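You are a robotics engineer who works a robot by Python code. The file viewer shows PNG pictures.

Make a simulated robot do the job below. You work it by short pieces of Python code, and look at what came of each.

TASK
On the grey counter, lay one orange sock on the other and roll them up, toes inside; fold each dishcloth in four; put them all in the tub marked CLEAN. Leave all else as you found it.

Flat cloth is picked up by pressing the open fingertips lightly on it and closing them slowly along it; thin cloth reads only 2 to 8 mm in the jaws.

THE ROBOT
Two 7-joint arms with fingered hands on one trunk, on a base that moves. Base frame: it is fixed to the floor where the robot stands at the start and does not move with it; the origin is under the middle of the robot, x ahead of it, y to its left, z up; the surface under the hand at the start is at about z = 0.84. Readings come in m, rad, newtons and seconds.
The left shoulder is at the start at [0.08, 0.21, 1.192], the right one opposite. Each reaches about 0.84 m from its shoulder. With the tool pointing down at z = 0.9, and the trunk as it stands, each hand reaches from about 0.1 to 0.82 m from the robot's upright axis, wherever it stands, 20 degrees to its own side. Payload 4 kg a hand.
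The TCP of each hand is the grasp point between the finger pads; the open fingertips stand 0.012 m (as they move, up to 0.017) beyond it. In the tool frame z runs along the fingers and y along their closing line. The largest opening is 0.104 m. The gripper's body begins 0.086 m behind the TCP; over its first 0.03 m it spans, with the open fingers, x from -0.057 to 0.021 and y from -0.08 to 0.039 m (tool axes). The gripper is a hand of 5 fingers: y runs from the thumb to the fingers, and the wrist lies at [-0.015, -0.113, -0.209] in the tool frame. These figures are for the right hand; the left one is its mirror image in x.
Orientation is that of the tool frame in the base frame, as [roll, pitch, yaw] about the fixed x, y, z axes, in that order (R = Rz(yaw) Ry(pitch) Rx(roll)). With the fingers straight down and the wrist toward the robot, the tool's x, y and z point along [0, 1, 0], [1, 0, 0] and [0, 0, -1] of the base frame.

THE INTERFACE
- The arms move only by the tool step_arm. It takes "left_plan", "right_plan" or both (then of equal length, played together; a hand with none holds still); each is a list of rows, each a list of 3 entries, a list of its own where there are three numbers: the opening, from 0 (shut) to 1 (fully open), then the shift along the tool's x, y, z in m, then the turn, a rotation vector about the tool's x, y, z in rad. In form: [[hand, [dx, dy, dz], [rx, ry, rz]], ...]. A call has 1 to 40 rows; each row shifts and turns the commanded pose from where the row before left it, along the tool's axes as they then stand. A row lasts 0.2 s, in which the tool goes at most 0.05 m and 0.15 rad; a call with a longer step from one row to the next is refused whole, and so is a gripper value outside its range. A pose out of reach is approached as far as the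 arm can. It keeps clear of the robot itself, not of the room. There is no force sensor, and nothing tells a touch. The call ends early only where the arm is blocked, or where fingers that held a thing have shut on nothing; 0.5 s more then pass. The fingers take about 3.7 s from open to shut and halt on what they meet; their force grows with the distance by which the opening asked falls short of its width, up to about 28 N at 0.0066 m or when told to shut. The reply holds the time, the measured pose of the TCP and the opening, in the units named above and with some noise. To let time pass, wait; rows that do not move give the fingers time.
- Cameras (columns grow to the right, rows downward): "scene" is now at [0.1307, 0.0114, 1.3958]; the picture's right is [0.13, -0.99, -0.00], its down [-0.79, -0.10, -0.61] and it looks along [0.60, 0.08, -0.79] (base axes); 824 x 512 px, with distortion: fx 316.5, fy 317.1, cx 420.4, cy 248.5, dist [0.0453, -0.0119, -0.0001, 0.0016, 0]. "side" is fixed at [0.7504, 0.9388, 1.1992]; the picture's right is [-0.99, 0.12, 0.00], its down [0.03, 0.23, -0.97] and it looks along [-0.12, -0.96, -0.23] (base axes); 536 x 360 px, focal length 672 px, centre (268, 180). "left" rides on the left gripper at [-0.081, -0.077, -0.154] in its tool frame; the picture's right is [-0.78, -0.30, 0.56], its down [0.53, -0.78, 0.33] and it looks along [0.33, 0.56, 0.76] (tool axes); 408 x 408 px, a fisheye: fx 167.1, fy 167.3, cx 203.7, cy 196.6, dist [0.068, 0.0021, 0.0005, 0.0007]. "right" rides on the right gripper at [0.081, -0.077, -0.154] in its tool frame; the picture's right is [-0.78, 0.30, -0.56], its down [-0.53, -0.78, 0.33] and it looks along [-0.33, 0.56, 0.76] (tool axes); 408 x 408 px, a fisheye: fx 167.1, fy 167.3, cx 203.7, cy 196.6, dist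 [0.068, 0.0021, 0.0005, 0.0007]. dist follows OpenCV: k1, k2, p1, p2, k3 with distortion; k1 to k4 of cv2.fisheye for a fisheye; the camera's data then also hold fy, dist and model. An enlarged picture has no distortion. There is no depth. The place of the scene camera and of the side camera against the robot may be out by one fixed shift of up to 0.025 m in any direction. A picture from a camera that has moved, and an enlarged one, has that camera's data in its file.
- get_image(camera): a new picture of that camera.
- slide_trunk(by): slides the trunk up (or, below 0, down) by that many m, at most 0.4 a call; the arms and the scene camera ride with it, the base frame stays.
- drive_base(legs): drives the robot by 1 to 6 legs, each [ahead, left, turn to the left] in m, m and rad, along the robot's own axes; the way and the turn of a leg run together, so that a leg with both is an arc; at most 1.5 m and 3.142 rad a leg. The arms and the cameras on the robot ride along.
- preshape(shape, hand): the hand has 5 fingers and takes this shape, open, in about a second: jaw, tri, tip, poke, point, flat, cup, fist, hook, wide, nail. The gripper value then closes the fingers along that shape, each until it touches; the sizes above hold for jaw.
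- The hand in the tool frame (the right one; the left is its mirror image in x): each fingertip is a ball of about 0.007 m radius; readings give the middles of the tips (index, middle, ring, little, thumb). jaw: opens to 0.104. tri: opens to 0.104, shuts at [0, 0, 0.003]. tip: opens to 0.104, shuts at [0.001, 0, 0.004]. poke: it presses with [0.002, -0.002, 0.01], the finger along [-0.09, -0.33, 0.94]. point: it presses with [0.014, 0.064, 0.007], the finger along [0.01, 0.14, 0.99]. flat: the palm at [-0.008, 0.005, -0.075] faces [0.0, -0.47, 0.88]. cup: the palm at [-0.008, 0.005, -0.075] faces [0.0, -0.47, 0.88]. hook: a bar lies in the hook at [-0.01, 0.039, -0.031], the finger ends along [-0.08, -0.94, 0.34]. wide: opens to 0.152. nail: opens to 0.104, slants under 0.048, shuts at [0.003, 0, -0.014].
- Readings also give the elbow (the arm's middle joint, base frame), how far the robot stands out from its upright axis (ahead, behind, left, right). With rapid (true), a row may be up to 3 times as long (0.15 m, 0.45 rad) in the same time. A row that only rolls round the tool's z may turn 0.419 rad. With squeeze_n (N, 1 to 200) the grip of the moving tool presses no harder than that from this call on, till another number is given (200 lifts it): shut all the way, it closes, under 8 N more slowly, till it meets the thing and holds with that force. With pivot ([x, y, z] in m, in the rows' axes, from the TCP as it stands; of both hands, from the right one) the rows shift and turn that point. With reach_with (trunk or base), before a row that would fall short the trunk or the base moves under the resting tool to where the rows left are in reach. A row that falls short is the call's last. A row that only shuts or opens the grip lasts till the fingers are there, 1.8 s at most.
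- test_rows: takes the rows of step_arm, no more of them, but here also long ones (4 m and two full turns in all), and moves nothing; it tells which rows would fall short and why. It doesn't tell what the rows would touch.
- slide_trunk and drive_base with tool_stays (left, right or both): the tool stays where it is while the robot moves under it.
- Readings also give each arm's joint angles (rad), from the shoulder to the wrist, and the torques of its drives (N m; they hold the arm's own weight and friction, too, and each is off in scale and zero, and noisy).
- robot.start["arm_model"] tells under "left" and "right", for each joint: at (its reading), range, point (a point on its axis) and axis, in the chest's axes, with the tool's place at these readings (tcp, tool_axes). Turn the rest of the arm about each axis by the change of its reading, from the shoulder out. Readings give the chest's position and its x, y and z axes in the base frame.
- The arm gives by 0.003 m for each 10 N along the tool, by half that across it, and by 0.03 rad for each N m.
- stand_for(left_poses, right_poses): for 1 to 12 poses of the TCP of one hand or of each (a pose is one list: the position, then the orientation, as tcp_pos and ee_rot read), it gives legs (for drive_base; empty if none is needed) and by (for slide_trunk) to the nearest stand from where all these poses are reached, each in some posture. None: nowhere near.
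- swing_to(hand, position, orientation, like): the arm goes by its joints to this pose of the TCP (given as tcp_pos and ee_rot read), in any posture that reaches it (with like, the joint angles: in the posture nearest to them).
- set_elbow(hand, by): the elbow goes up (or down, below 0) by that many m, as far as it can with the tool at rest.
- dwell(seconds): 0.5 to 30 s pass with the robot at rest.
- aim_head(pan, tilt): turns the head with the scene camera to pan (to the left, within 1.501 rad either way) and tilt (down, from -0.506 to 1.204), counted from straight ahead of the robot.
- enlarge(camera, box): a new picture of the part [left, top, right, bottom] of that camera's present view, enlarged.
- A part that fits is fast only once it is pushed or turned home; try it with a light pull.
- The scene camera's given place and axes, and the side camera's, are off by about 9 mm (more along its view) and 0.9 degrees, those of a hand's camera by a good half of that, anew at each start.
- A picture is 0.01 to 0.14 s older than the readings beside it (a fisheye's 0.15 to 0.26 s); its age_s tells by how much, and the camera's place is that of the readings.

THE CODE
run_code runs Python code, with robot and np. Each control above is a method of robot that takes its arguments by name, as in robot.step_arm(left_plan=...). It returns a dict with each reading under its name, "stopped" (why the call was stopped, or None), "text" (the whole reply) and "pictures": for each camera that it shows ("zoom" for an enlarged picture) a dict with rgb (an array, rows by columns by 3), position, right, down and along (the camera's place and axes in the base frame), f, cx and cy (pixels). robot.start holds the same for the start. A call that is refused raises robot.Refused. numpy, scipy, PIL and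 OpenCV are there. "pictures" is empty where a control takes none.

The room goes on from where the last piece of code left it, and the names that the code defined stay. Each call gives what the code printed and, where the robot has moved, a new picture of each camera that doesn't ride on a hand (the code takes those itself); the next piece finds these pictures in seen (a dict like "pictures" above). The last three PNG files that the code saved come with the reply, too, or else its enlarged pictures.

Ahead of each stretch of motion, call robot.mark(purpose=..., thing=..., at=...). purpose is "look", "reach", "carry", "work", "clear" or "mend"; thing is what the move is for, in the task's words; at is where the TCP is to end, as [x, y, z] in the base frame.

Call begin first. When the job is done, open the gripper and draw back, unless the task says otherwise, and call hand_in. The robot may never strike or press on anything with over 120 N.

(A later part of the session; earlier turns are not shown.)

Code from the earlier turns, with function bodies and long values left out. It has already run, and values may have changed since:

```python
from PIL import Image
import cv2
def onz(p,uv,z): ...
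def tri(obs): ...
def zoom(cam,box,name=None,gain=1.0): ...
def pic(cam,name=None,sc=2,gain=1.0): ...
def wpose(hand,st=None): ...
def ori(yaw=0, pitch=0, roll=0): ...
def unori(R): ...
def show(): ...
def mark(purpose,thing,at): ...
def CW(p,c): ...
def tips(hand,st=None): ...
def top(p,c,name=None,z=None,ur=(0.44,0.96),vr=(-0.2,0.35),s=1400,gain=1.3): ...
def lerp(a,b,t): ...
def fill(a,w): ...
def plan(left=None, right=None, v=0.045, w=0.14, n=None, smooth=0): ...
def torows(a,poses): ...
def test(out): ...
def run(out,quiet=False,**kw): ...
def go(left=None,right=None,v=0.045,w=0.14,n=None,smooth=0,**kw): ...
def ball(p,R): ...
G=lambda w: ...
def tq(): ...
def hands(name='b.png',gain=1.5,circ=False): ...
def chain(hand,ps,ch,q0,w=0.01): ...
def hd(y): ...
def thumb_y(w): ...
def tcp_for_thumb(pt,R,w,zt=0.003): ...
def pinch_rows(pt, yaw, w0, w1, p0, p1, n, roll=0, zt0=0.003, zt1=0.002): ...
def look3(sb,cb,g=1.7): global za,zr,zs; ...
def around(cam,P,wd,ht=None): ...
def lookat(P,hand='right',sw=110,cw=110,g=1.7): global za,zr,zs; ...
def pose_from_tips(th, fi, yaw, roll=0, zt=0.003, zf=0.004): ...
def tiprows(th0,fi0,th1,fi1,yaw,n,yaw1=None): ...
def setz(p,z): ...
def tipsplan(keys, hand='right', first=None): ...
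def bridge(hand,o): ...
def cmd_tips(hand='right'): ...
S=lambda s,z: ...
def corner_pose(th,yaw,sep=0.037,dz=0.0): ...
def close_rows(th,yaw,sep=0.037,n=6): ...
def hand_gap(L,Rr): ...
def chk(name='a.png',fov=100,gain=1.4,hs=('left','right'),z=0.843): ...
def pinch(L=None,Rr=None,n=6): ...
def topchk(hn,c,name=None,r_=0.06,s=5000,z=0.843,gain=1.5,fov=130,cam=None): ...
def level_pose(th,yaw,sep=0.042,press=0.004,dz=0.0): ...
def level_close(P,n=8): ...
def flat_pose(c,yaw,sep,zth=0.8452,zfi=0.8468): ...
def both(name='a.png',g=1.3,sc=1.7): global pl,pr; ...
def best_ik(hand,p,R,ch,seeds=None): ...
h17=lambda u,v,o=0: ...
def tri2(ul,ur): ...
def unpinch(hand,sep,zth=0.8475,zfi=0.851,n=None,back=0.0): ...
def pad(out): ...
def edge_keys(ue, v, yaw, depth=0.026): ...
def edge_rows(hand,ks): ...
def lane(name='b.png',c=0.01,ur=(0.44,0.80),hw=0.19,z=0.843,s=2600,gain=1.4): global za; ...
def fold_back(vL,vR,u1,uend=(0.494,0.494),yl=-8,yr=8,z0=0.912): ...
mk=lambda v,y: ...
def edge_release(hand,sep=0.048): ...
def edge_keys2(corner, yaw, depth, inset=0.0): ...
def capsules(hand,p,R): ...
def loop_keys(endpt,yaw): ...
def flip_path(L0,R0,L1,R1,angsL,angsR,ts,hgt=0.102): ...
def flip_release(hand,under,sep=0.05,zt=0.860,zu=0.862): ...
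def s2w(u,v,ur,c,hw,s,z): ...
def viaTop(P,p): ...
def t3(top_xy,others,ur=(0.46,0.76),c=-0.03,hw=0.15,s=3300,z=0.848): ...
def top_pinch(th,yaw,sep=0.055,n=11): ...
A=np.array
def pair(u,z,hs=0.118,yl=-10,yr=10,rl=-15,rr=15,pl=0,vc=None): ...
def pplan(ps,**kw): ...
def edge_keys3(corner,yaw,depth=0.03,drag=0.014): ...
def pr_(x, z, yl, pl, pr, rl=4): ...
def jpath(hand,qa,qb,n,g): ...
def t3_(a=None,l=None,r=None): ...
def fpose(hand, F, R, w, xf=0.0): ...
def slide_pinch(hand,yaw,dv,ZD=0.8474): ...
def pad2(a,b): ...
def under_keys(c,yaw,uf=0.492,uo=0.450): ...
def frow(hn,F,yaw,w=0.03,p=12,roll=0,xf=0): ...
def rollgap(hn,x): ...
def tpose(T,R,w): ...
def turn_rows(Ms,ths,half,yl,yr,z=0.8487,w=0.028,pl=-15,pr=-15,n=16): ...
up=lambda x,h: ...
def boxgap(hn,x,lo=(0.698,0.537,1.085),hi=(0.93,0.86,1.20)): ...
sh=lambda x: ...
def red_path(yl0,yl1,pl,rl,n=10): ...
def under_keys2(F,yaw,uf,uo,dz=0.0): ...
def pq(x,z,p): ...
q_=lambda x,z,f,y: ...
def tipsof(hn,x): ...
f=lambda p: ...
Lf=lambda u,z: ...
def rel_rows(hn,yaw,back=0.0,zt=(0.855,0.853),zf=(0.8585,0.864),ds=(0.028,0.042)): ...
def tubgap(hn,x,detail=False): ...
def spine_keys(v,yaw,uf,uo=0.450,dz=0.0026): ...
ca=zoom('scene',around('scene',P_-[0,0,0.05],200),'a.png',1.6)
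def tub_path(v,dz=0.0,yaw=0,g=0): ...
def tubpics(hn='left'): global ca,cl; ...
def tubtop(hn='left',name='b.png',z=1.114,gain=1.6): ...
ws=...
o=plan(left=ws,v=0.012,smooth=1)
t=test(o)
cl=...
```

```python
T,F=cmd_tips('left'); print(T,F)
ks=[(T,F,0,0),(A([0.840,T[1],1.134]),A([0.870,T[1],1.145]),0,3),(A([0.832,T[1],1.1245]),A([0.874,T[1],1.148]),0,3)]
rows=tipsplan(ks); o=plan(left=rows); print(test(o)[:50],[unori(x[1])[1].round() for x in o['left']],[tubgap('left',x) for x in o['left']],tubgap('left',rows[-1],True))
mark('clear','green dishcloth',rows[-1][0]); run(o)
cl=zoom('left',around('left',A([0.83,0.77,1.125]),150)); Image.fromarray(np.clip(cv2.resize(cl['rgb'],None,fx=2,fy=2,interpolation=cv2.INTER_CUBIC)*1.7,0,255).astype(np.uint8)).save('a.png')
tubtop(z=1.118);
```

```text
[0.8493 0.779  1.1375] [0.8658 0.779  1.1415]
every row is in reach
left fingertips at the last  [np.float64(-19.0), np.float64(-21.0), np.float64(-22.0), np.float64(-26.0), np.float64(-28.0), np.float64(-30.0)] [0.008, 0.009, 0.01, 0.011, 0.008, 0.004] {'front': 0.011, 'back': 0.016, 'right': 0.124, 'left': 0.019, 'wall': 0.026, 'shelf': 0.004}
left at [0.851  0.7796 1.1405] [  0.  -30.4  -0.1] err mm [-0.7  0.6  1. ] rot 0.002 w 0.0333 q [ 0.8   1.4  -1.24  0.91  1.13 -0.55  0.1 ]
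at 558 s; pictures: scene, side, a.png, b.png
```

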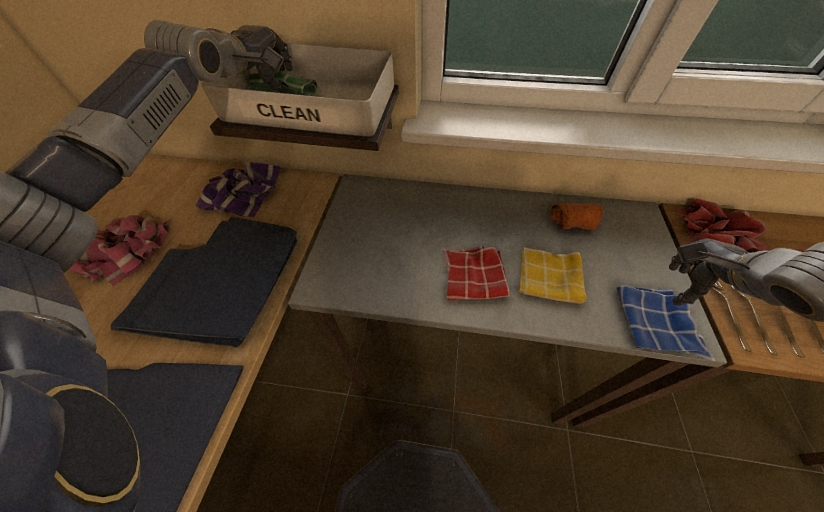

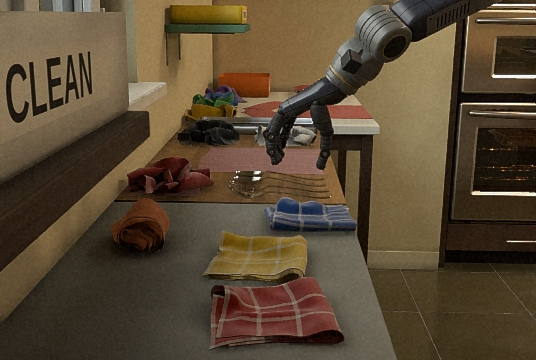

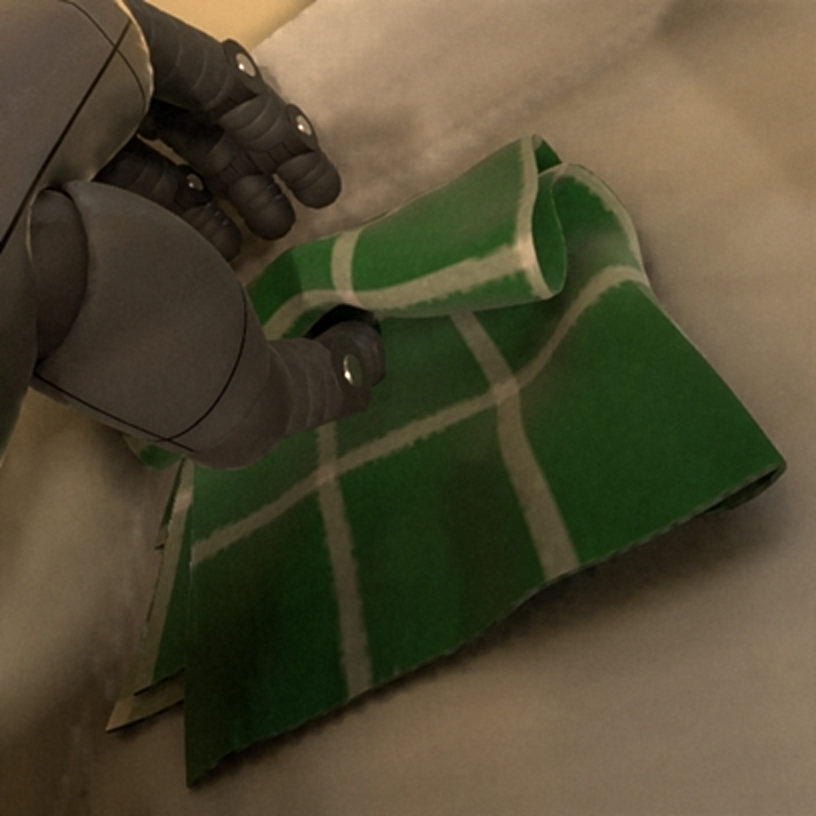

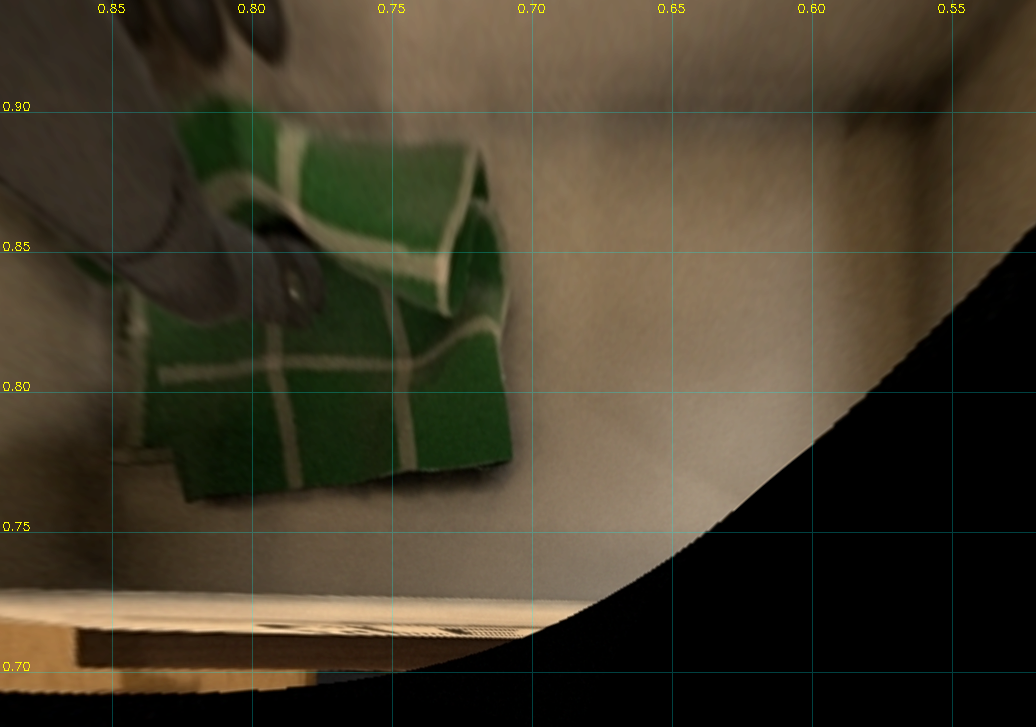

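```python
T,F=cmd_tips('left'); vv=T[1]
K=lambda tu,tz,fu,fz,n=2,v=None:(A([tu,vv if v is None else v,tz]),A([fu,vv if v is None else v,fz]),0,n)
ks=[(T,F,0,0),K(0.832,1.1222,0.876,1.145,1),K(0.818,1.1222,0.876,1.143,2),K(0.803,1.1222,0.872,1.142,2)]
rows=tipsplan(ks); o=plan(left=rows); print(test(o)[:50],[unori(x[1])[1].round() for x in o['left']])
for x in o['left']: print(tubgap('left',x,True))
```

```text
every row is in reach
left fingertips at the last  [np.float64(-29.0), np.float64(-26.0), np.float64(-23.0), np.float64(-21.0), np.float64(-19.0), np.float64(-17.0)]
{'front': 0.012, 'back': 0.012, 'right': 0.124, 'left': 0.018, 'wall': 0.023, 'shelf': 0.002}
{'front': 0.019, 'back': 0.011, 'right': 0.127, 'left': 0.018, 'wall': 0.021, 'shelf': 0.002}
{'front': 0.025, 'back': 0.009, 'right': 0.13, 'left': 0.018, 'wall': 0.02, 'shelf': 0.002}
{'front': 0.029, 'back': 0.008, 'right': 0.132, 'left': 0.018, 'wall': 0.019, 'shelf': 0.002}
{'front': 0.033, 'back': 0.009, 'right': 0.134, 'left': 0.018, 'wall': 0.021, 'shelf': 0.002}
{'front': 0.035, 'back': 0.011, 'right': 0.136, 'left': 0.018, 'wall': 0.023, 'shelf': 0.002}
at 558 s; pictures: scene, side
```

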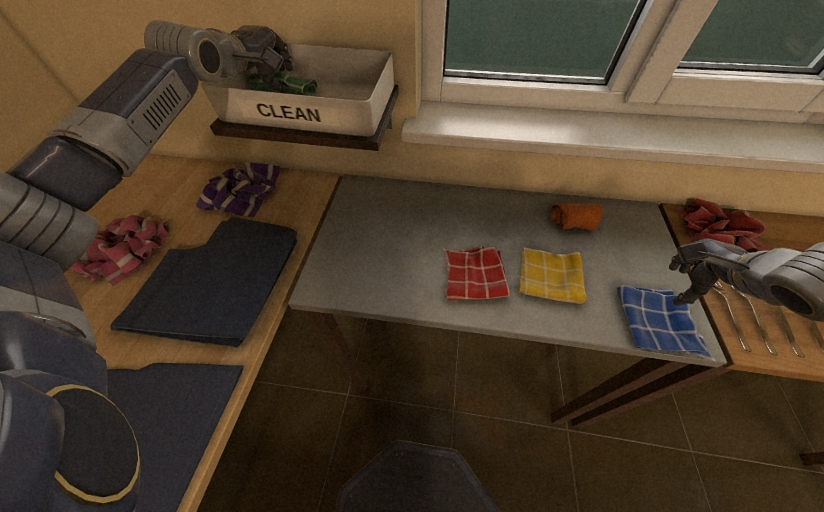

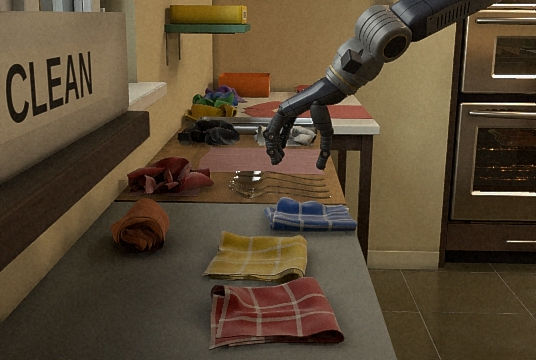

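```python
mark('mend','green dishcloth',rows[-1][0]); run(o); print(tips('left').round(4))
def tubzoom(P,fov=150,hn='left',name='a.png',g=1.7):
    global cl
    cl=zoom(hn,around(hn,A(P),fov)); Image.fromarray(np.clip(cv2.resize(cl['rgb'],None,fx=2,fy=2,interpolation=cv2.INTER_CUBIC)*g,0,255).astype(np.uint8)).save(name)
tubzoom([0.82,0.77,1.125]); tubtop(z=1.118);
```

```text
left at [0.8364 0.7793 1.1396] [ -0.2 -16.7  -0. ] err mm [-0.6  0.3  4. ] rot 0.004 w 0.0595 q [ 0.72  1.5  -1.22  0.77  1.26 -0.82  0.  ]
[[0.8712 0.7728 1.1458]
 [0.8714 0.7906 1.1454]
 [0.871  0.8073 1.1499]
 [0.8692 0.822  1.1616]
 [0.7991 0.7802 1.1255]]
at 560 s; pictures: scene, side, a.png, b.png
```

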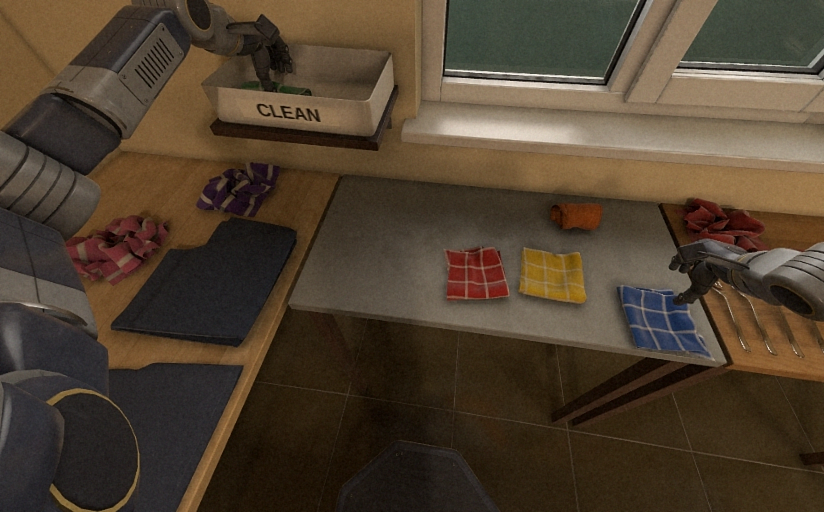

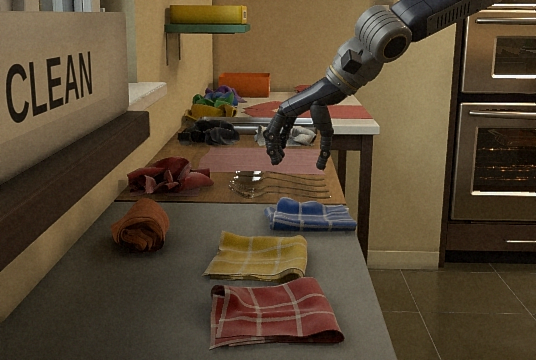

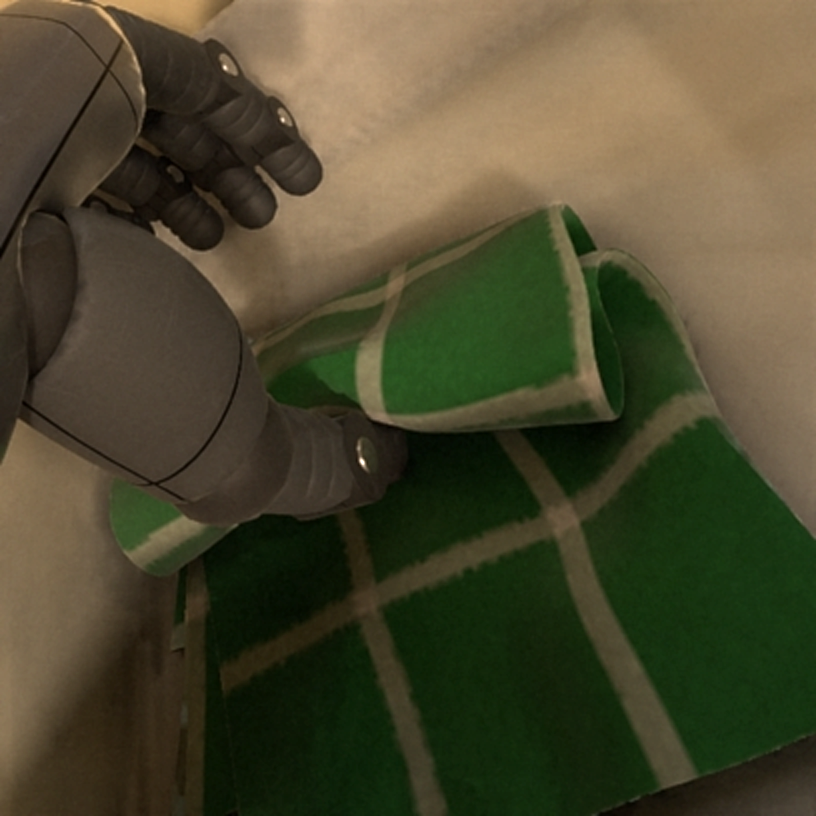

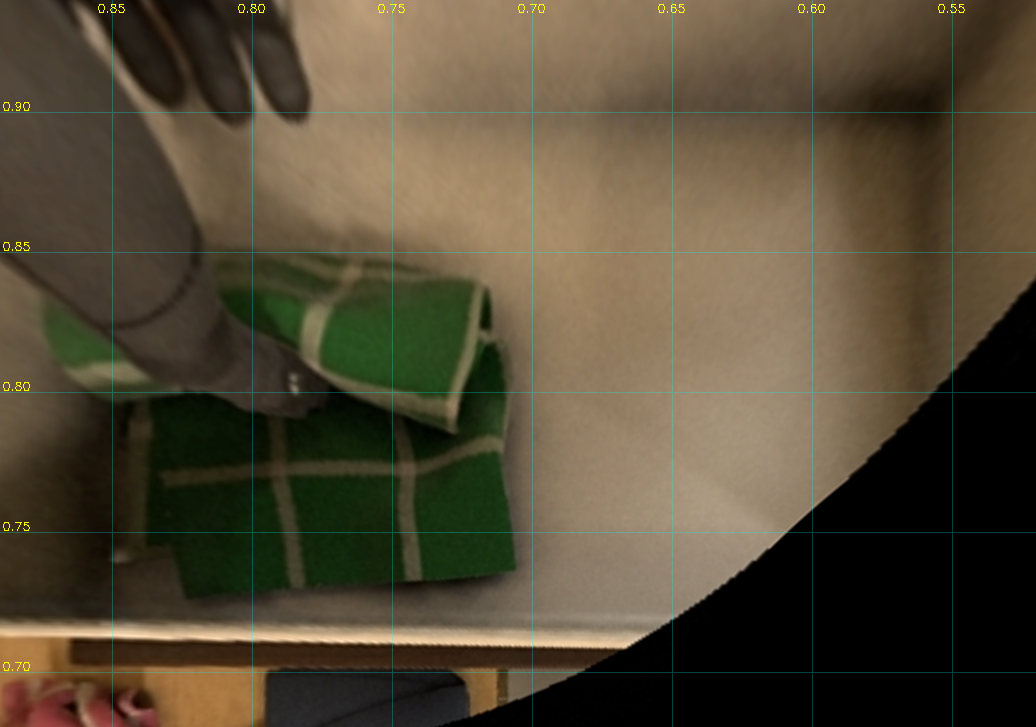

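```python
T,F=cmd_tips('left')
ks=[(T,F,0,0),K(0.806,1.133,0.870,1.154,1),K(0.826,1.141,0.874,1.162,3),K(0.846,1.138,0.880,1.157,3),K(0.858,1.133,0.885,1.149,2)]
rows=tipsplan(ks); o=plan(left=rows); t=test(o); print(t[:50],[unori(x[1])[1].round() for x in o['left']],[tubgap('left',x) for x in o['left']],tubgap('left',rows[-1],True))
if t.startswith('every') and min(tubgap('left',x) for x in o['left'])>0.003:
    mark('mend','green dishcloth',rows[-1][0]); run(o); tubzoom([0.84,0.77,1.125],170); tubtop(z=1.118);
```

```text
every row is in reach
left fingertips at the last  [np.float64(-19.0), np.float64(-21.0), np.float64(-22.0), np.float64(-25.0), np.float64(-26.0), np.float64(-28.0), np.float64(-31.0), np.float64(-31.0), np.float64(-32.0)] [0.013, 0.016, 0.016, 0.016, 0.014, 0.012, 0.01, 0.008, 0.005] {'front': 0.013, 'back': 0.005, 'right': 0.122, 'left': 0.02, 'wall': 0.014, 'shelf': 0.013}
left at [0.8698 0.7798 1.1452] [ -0.1 -32.4   0.3] err mm [-0.3  0.8  1. ] rot 0.004 w 0.0176 q [ 0.75  1.4  -1.23  0.82  1.17 -0.49  0.04]
at 563 s; pictures: scene, side, a.png, b.png
```

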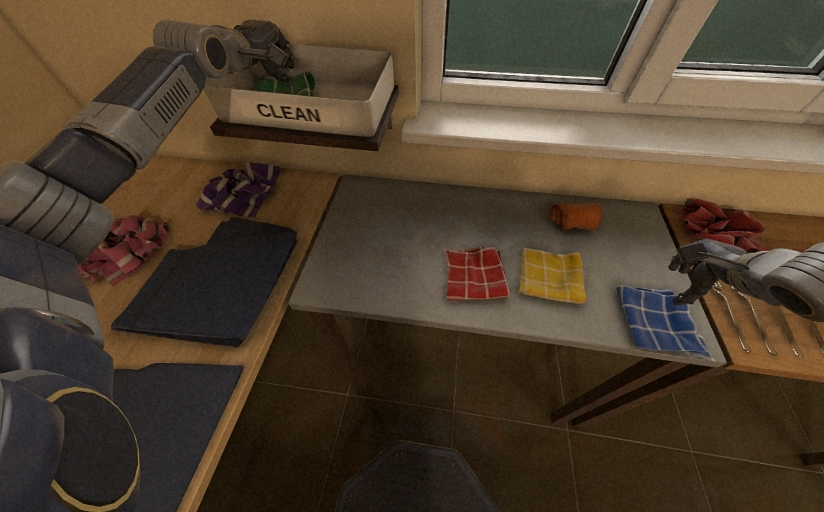

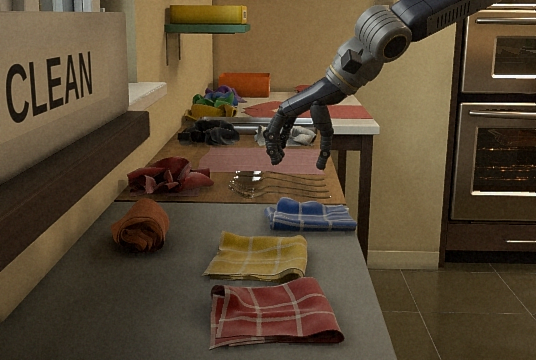

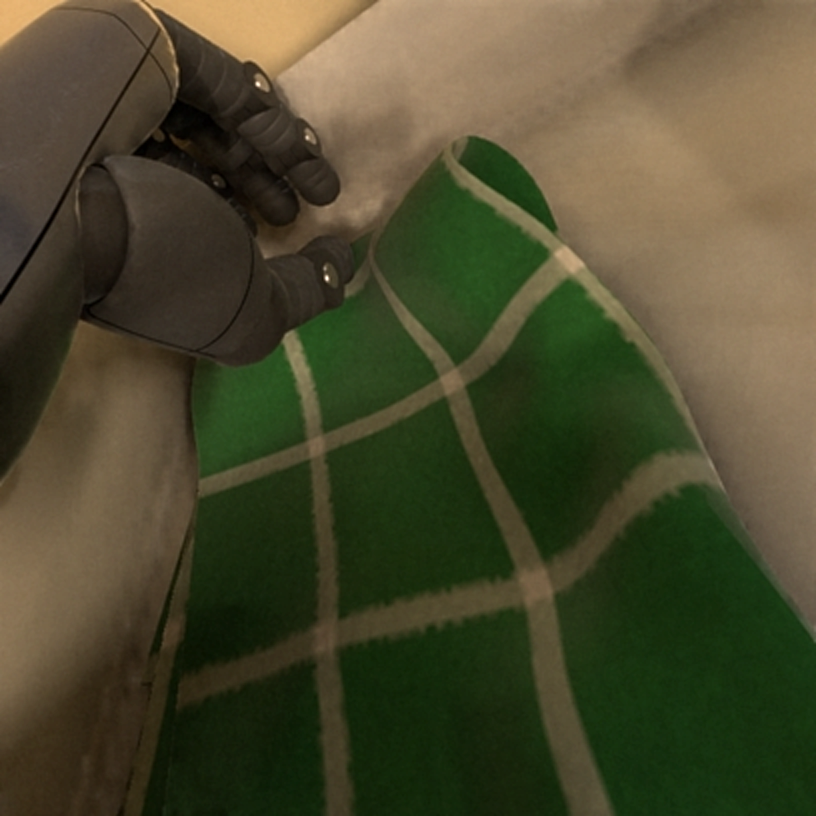

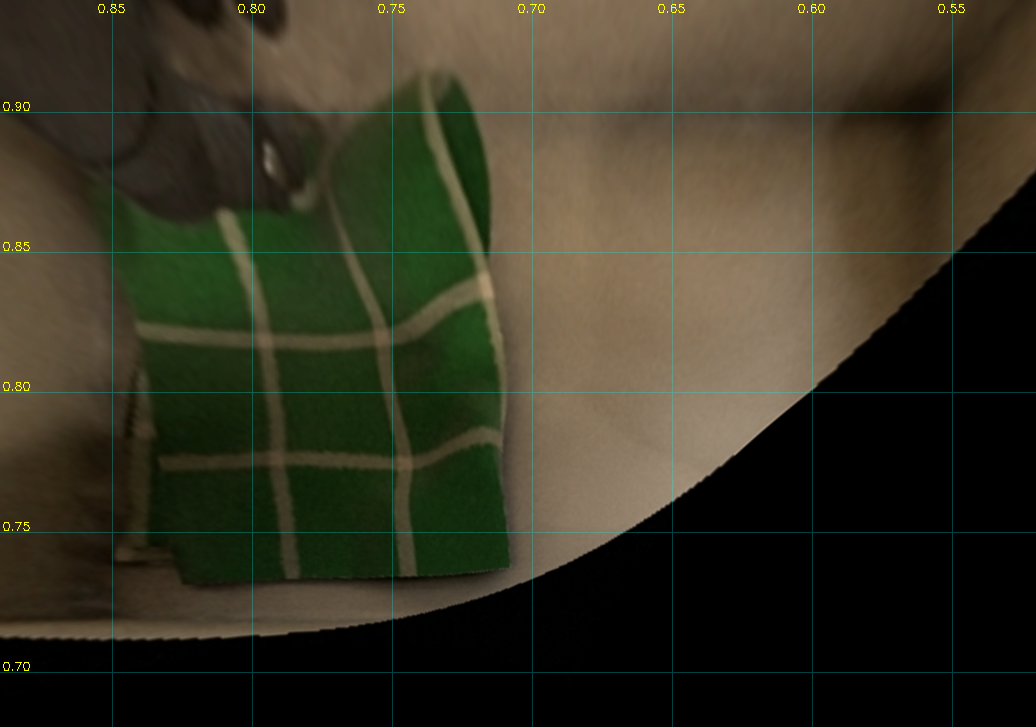

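```python
ws=[(A([0.866,0.779,1.185]),ori(0,-28,0),G(0.02)),(A([0.835,0.765,1.245]),ori(-2,-20,0),G(0.03))]
o=plan(left=ws,v=[0.015,0.03],smooth=1); t=test(o); print(t[:50],[tubgap('left',x) for x in o['left']])
mark('clear','green dishcloth',ws[-1][0]); run(o); tubzoom([0.80,0.77,1.125],120); tubtop(z=1.12); zoom('scene',[185,20,415,160],'c.png',1.5);
```

```text
every row is in reach
left fingertips at the last  [0.006, 0.007, 0.013, 0.019, 0.026, 0.033]
left at [0.835  0.7651 1.2458] [ -2.  -20.1   0.3] err mm [0.  0.1 0.8] rot 0.006 w 0.0275 q [ 0.71  1.68 -1.17  0.76  1.34 -0.93 -0.  ]
at 564 s; pictures: scene, side, a.png, b.png, c.png
```

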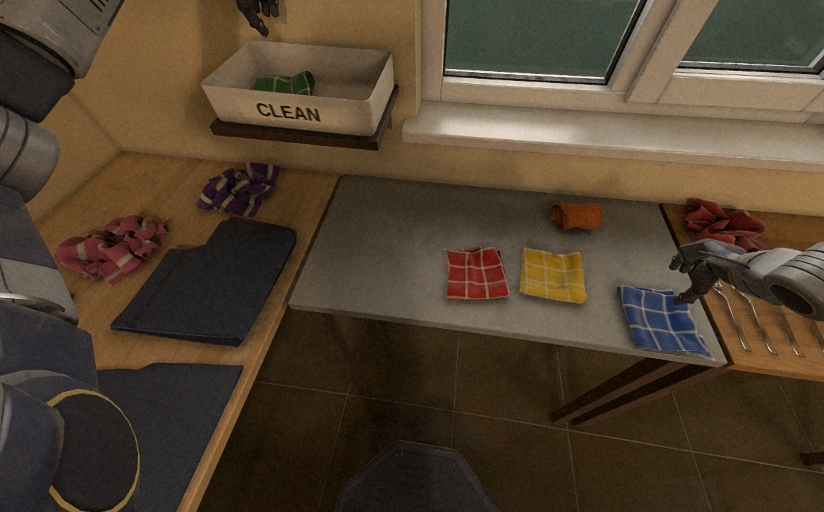

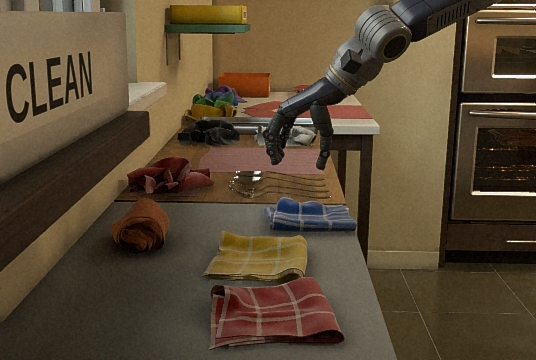

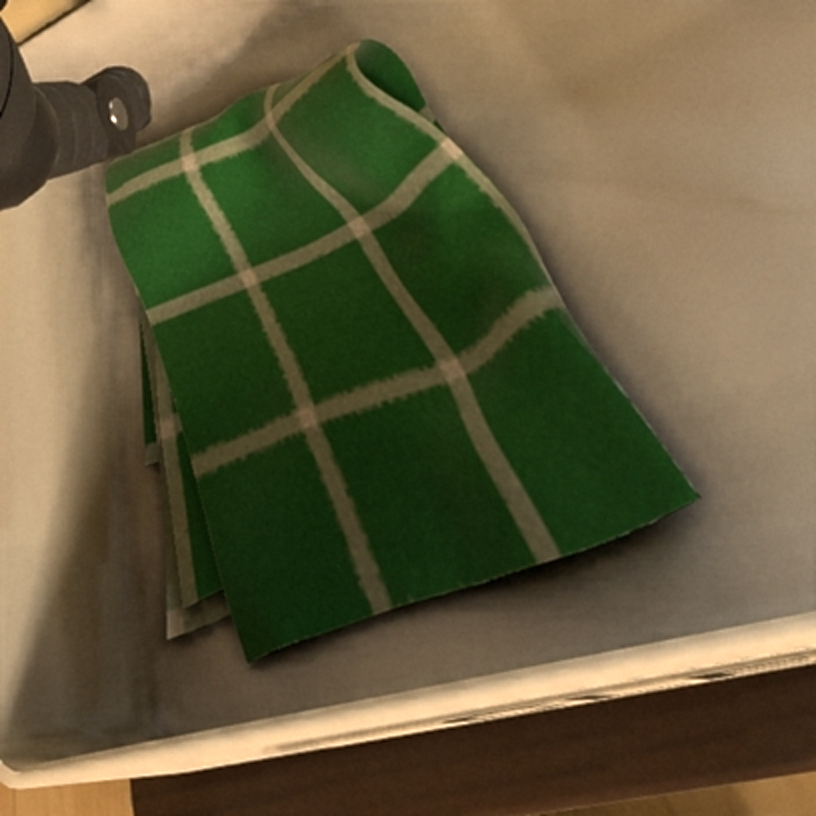

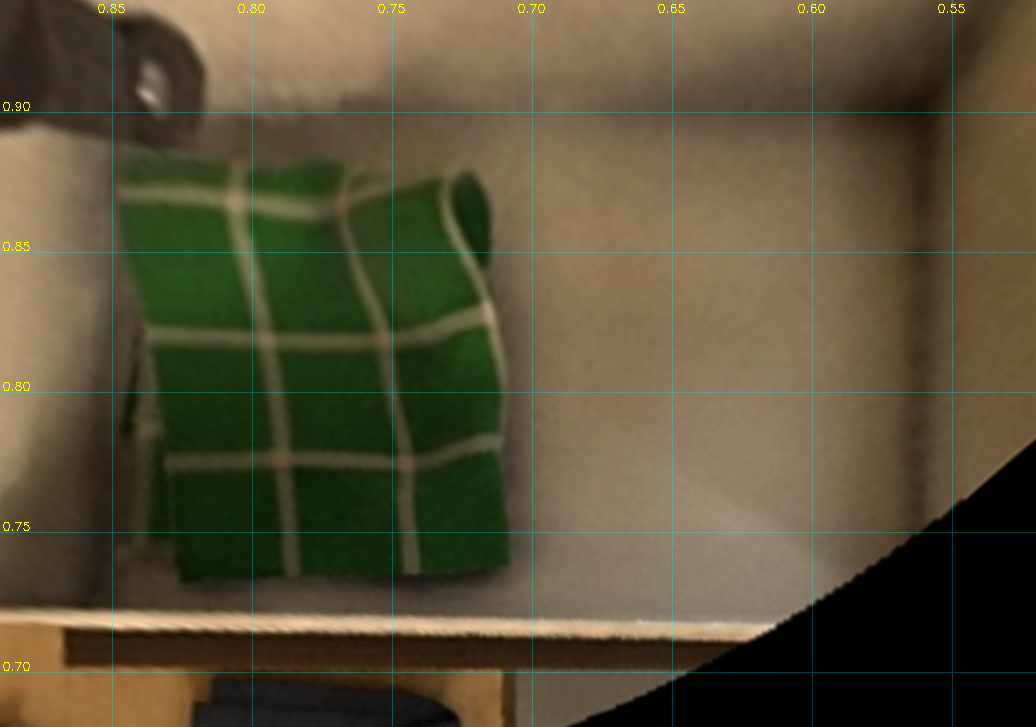

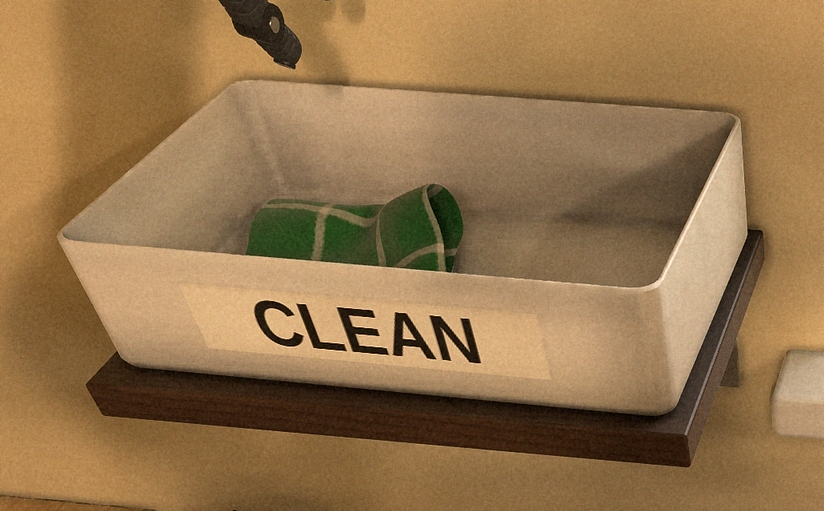

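```python
ca=zoom('scene',[240,55,330,111],'a.png',1.8)
tubzoom([0.80,0.77,1.125],120,name='b.png')
tubzoom([0.79,0.84,1.118],45,name='c.png',g=2.2); cl2=cl
tubzoom([0.80,0.77,1.125],120,name='b.png')
```

```text
at 564 s; pictures: a.png, c.png, b.png
```

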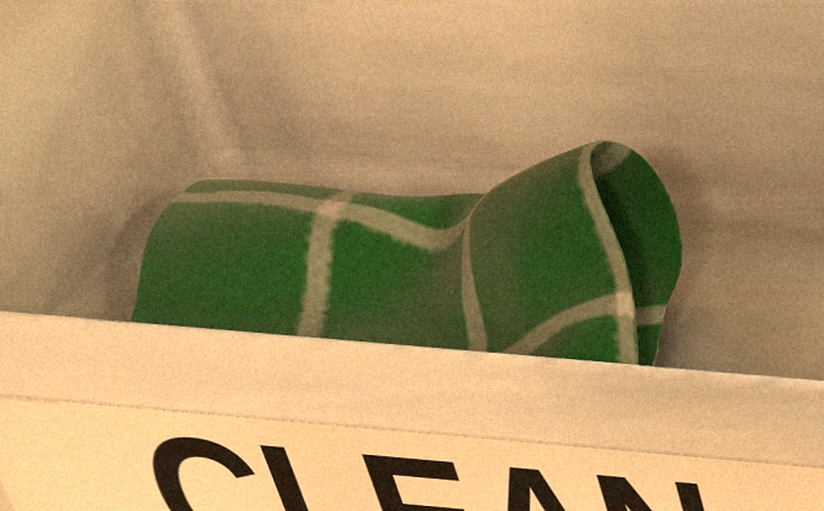

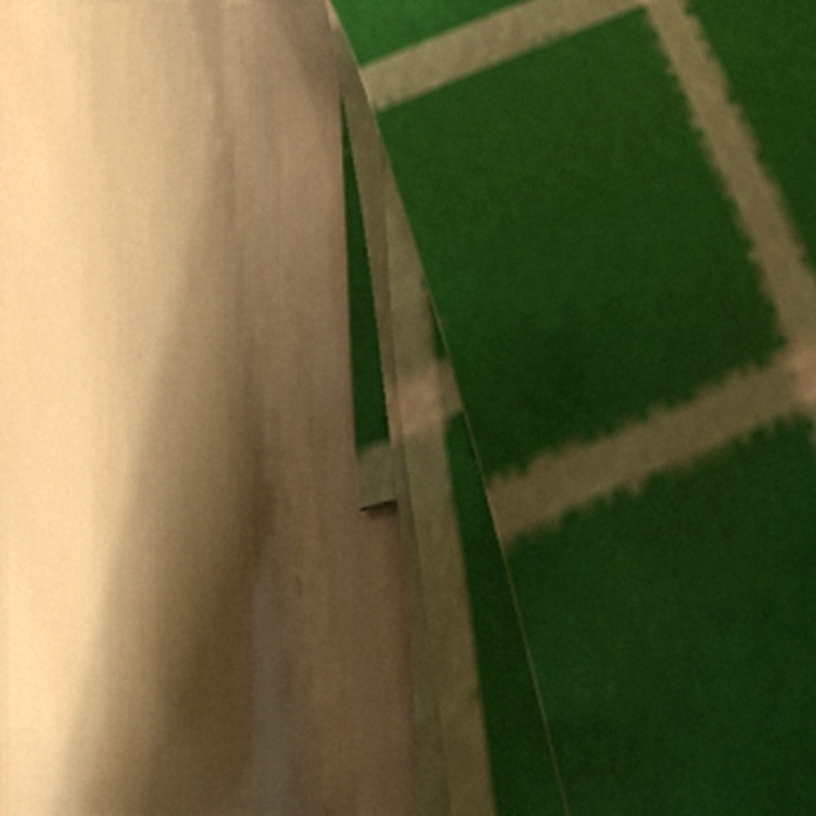

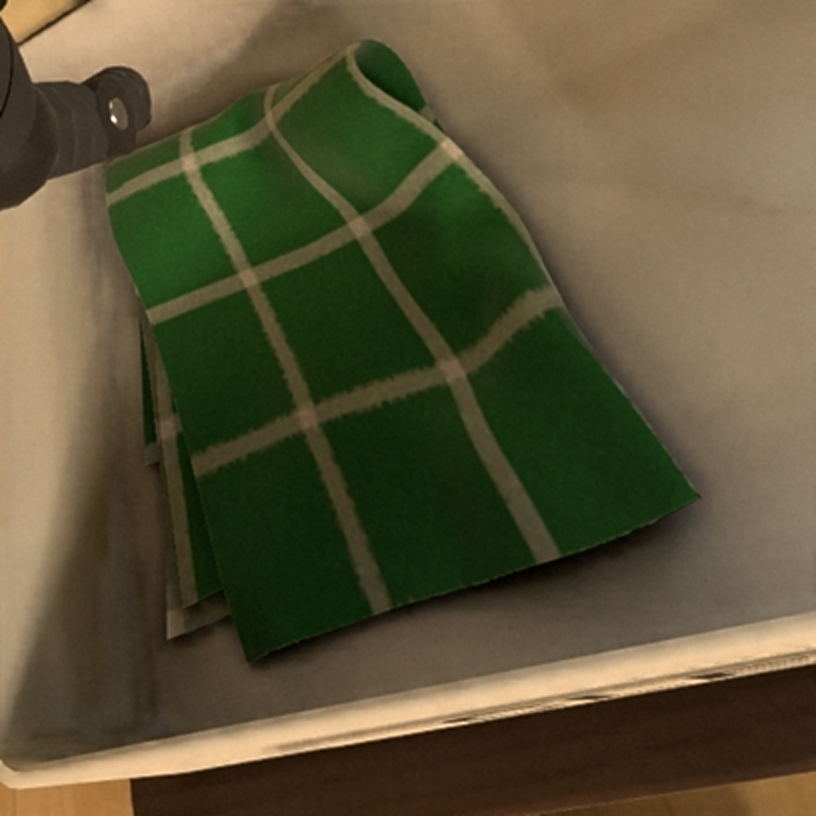

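```python
c1=CW(ca,'scene'); c2=CW(cl,'left')
for nm,a,b in [('c x1',(328,210),(187,160)),('c x2',(466,222),(268,125)),('c xR',(587,150),(352,50)),('c L',(175,198),(108,197)),('s1 R',(623,305),(452,150)),('bot stripe R',(664,312),(433,112)),('loop far',(640,152),(385,44))]:
    X,e=tri([(c1,a),(c2,A(b)/2-0.25)]); print(nm,X.round(3),e)
for nm,b,z in [('c1',(250,660),1.118),('c2',(187,605),1.117),('c3',(167,638),1.116),('c4',(148,464),1.115),('R end',(700,496),1.128)]:
    print(nm,onz(c2,A(b)/2-0.25,z).round(3))
tubzoom([0.85,0.72,1.13],50,name='a.png',g=2.2); tubzoom([0.76,0.72,1.12],60,name='b.png',g=2.2)
```

```text
c x1 [0.862 0.8   1.13 ] [0.0011, 0.0011]
c x2 [0.858 0.764 1.132] [0.0011, 0.0011]
c xR [0.851 0.724 1.154] [0.0014, 0.0014]
c L [0.865 0.839 1.129] [0.0008, 0.0008]
s1 R [0.821 0.713 1.135] [0.0013, 0.0013]
bot stripe R [0.84  0.713 1.123] [0.0013, 0.0013]
loop far [0.848 0.712 1.155] [0.0007, 0.0007]
c1 [[0.732 0.826 1.118]]
c2 [[0.745 0.843 1.117]]
c3 [[0.74  0.852 1.116]]
c4 [[0.78  0.85  1.115]]
R end [[0.737 0.707 1.128]]
at 564 s; pictures: a.png, b.png
```

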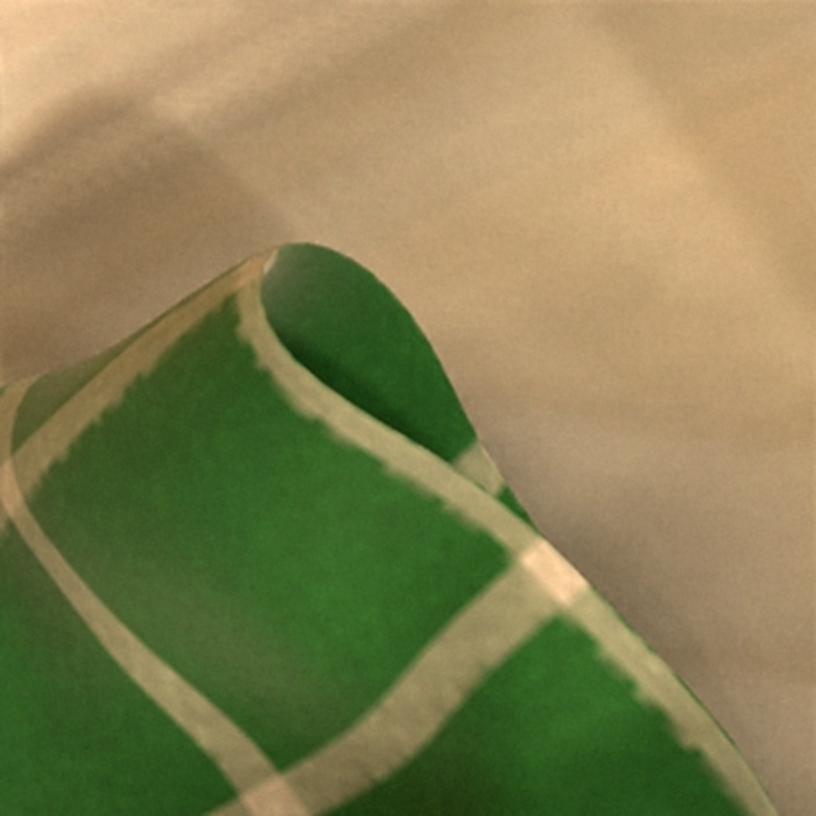

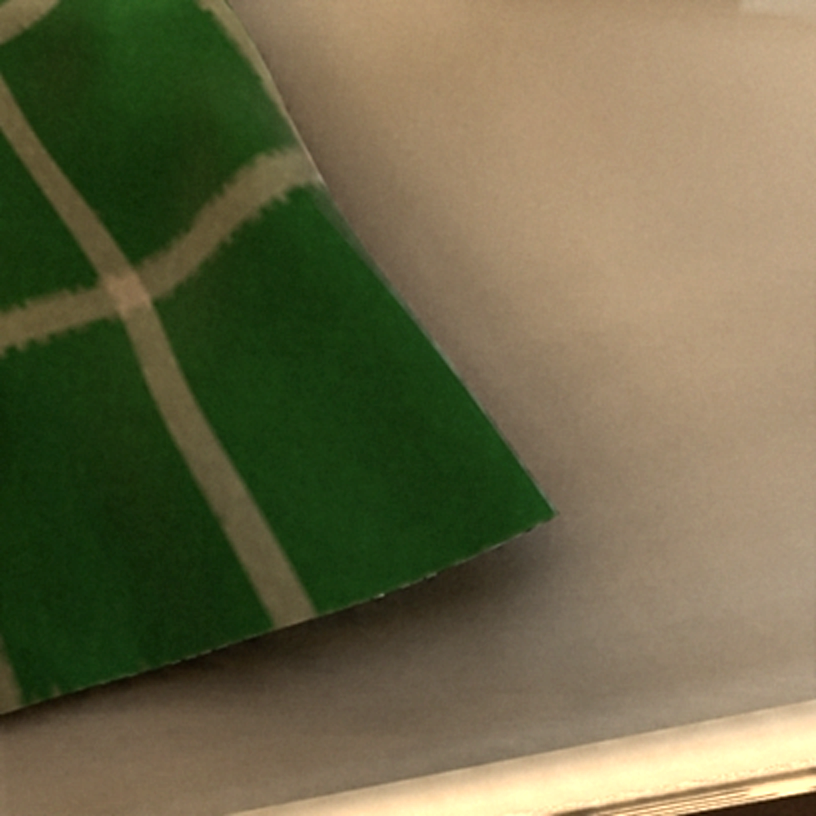

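```python
Ra=ori(0,-27,12); Rb=ori(0,-31,12)
s1=[tpose([0.830,0.803,1.150],Ra,0.012),tpose([0.835,0.803,1.129],Ra,0.012),tpose([0.866,0.805,1.129],Rb,0.008),tpose([0.864,0.803,1.150],Rb,0.008)]
for x in s1: print(tubgap('left',x,True),tipsof('left',x)[[0,3]].round(3).tolist())
o=plan(left=[up(s1[0],0.035)]+s1[:3],v=[0.03,0.02,0.01,0.007]); t=test(o); print(t[:50],min(tubgap('left',x) for x in o['left']))
```

```text
{'front': 0.037, 'back': 0.033, 'right': 0.119, 'left': 0.0, 'wall': 0.038, 'shelf': 0.03} [[0.855, 0.797, 1.16], [0.843, 0.841, 1.185]]
{'front': 0.017, 'back': 0.021, 'right': 0.11, 'left': 0.0, 'wall': 0.033, 'shelf': 0.009} [[0.86, 0.797, 1.139], [0.848, 0.841, 1.164]]
{'front': 0.011, 'back': -0.003, 'right': 0.108, 'left': -0.002, 'wall': 0.008, 'shelf': 0.009} [[0.887, 0.799, 1.139], [0.873, 0.843, 1.163]]
{'front': 0.032, 'back': 0.004, 'right': 0.113, 'left': 0.0, 'wall': 0.01, 'shelf': 0.03} [[0.885, 0.797, 1.16], [0.871, 0.841, 1.184]]
every row is in reach
left fingertips at the last  -0.003
at 564 s; pictures: scene, side
```

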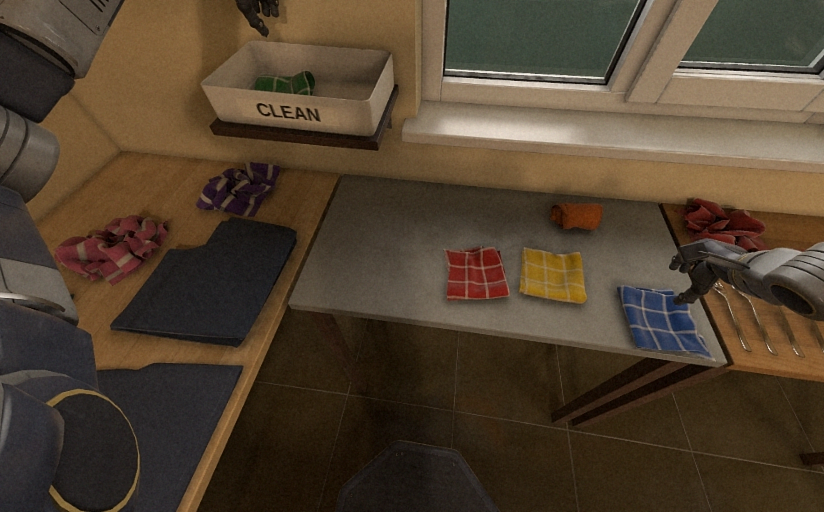

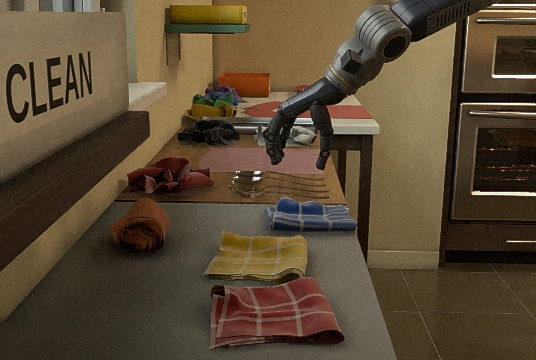

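```python
Ra=ori(0,-28,13); Rb=ori(0,-31,13)
s1=[tpose([0.830,0.796,1.150],Ra,0),tpose([0.836,0.796,1.129],Ra,0),tpose([0.866,0.797,1.129],Rb,0)]
o=plan(left=[up(s1[0],0.035)]+s1,v=[0.02,0.015,0.01,0.006]); t=test(o); g_=min(tubgap('left',x) for x in o['left']); print(t[:50],g_,tubgap('left',s1[-1],True))
if t.startswith('every') and g_>0.002:
    mark('mend','green dishcloth',s1[-1][0]); run(o); print(tips('left').round(4)); tubzoom([0.81,0.78,1.12],190); tubtop(z=1.118);
```

```text
every row is in reach
left fingertips at the last  0.002 {'front': 0.007, 'back': 0.002, 'right': 0.097, 'left': 0.007, 'wall': 0.014, 'shelf': 0.008}
at 564 s; pictures: scene, side
```

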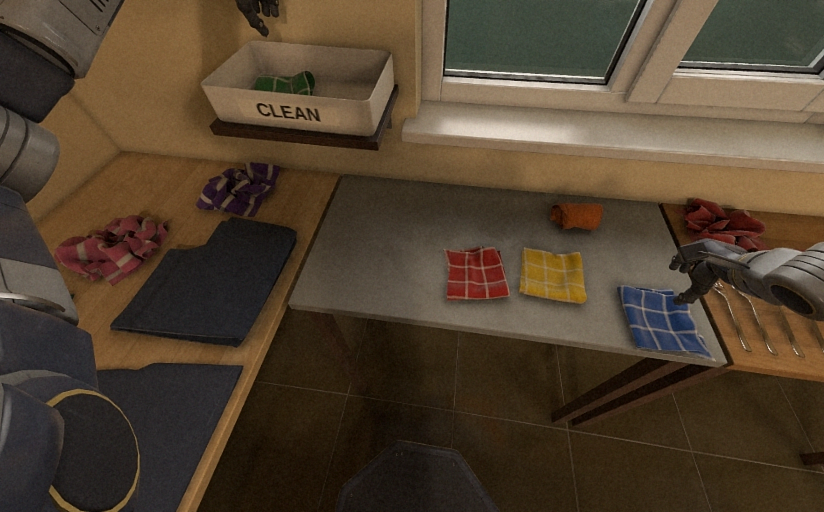

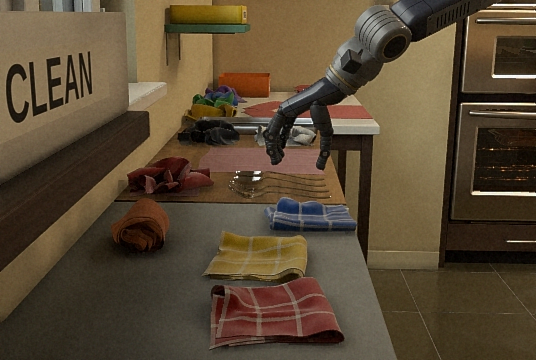

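```python
Rb=ori(0,-30,11); Ra=ori(0,-27,11)
s1=[tpose([0.830,0.795,1.150],Ra,0),tpose([0.835,0.795,1.129],Ra,0),tpose([0.863,0.796,1.129],Rb,0)]
o=plan(left=[up(s1[0],0.035)]+s1,v=[0.02,0.015,0.01,0.006]); t=test(o); g_=min(tubgap('left',x) for x in o['left']); print(t[:50],g_,tubgap('left',s1[-1],True))
if t.startswith('every') and g_>0.002:
    mark('mend','green dishcloth',s1[-1][0]); run(o); print(tips('left').round(4)); tubzoom([0.81,0.78,1.12],190); tubtop(z=1.118);
```

```text
every row is in reach
left fingertips at the last  0.004 {'front': 0.011, 'back': 0.004, 'right': 0.102, 'left': 0.007, 'wall': 0.016, 'shelf': 0.008}
left at [0.8683 0.7965 1.1364] [  0.1 -29.9  11.2] err mm [0.  1.1 0.9] rot 0.005 w 0.0 q [ 0.74  1.46 -1.37  0.85  0.86 -0.53  0.36]
[[0.8694 0.7905 1.1325]
 [0.8712 0.8095 1.1366]
 [0.8672 0.8239 1.1405]
 [0.8597 0.8371 1.1546]
 [0.8699 0.7986 1.1374]]
at 568 s; pictures: scene, side, a.png, b.png
```

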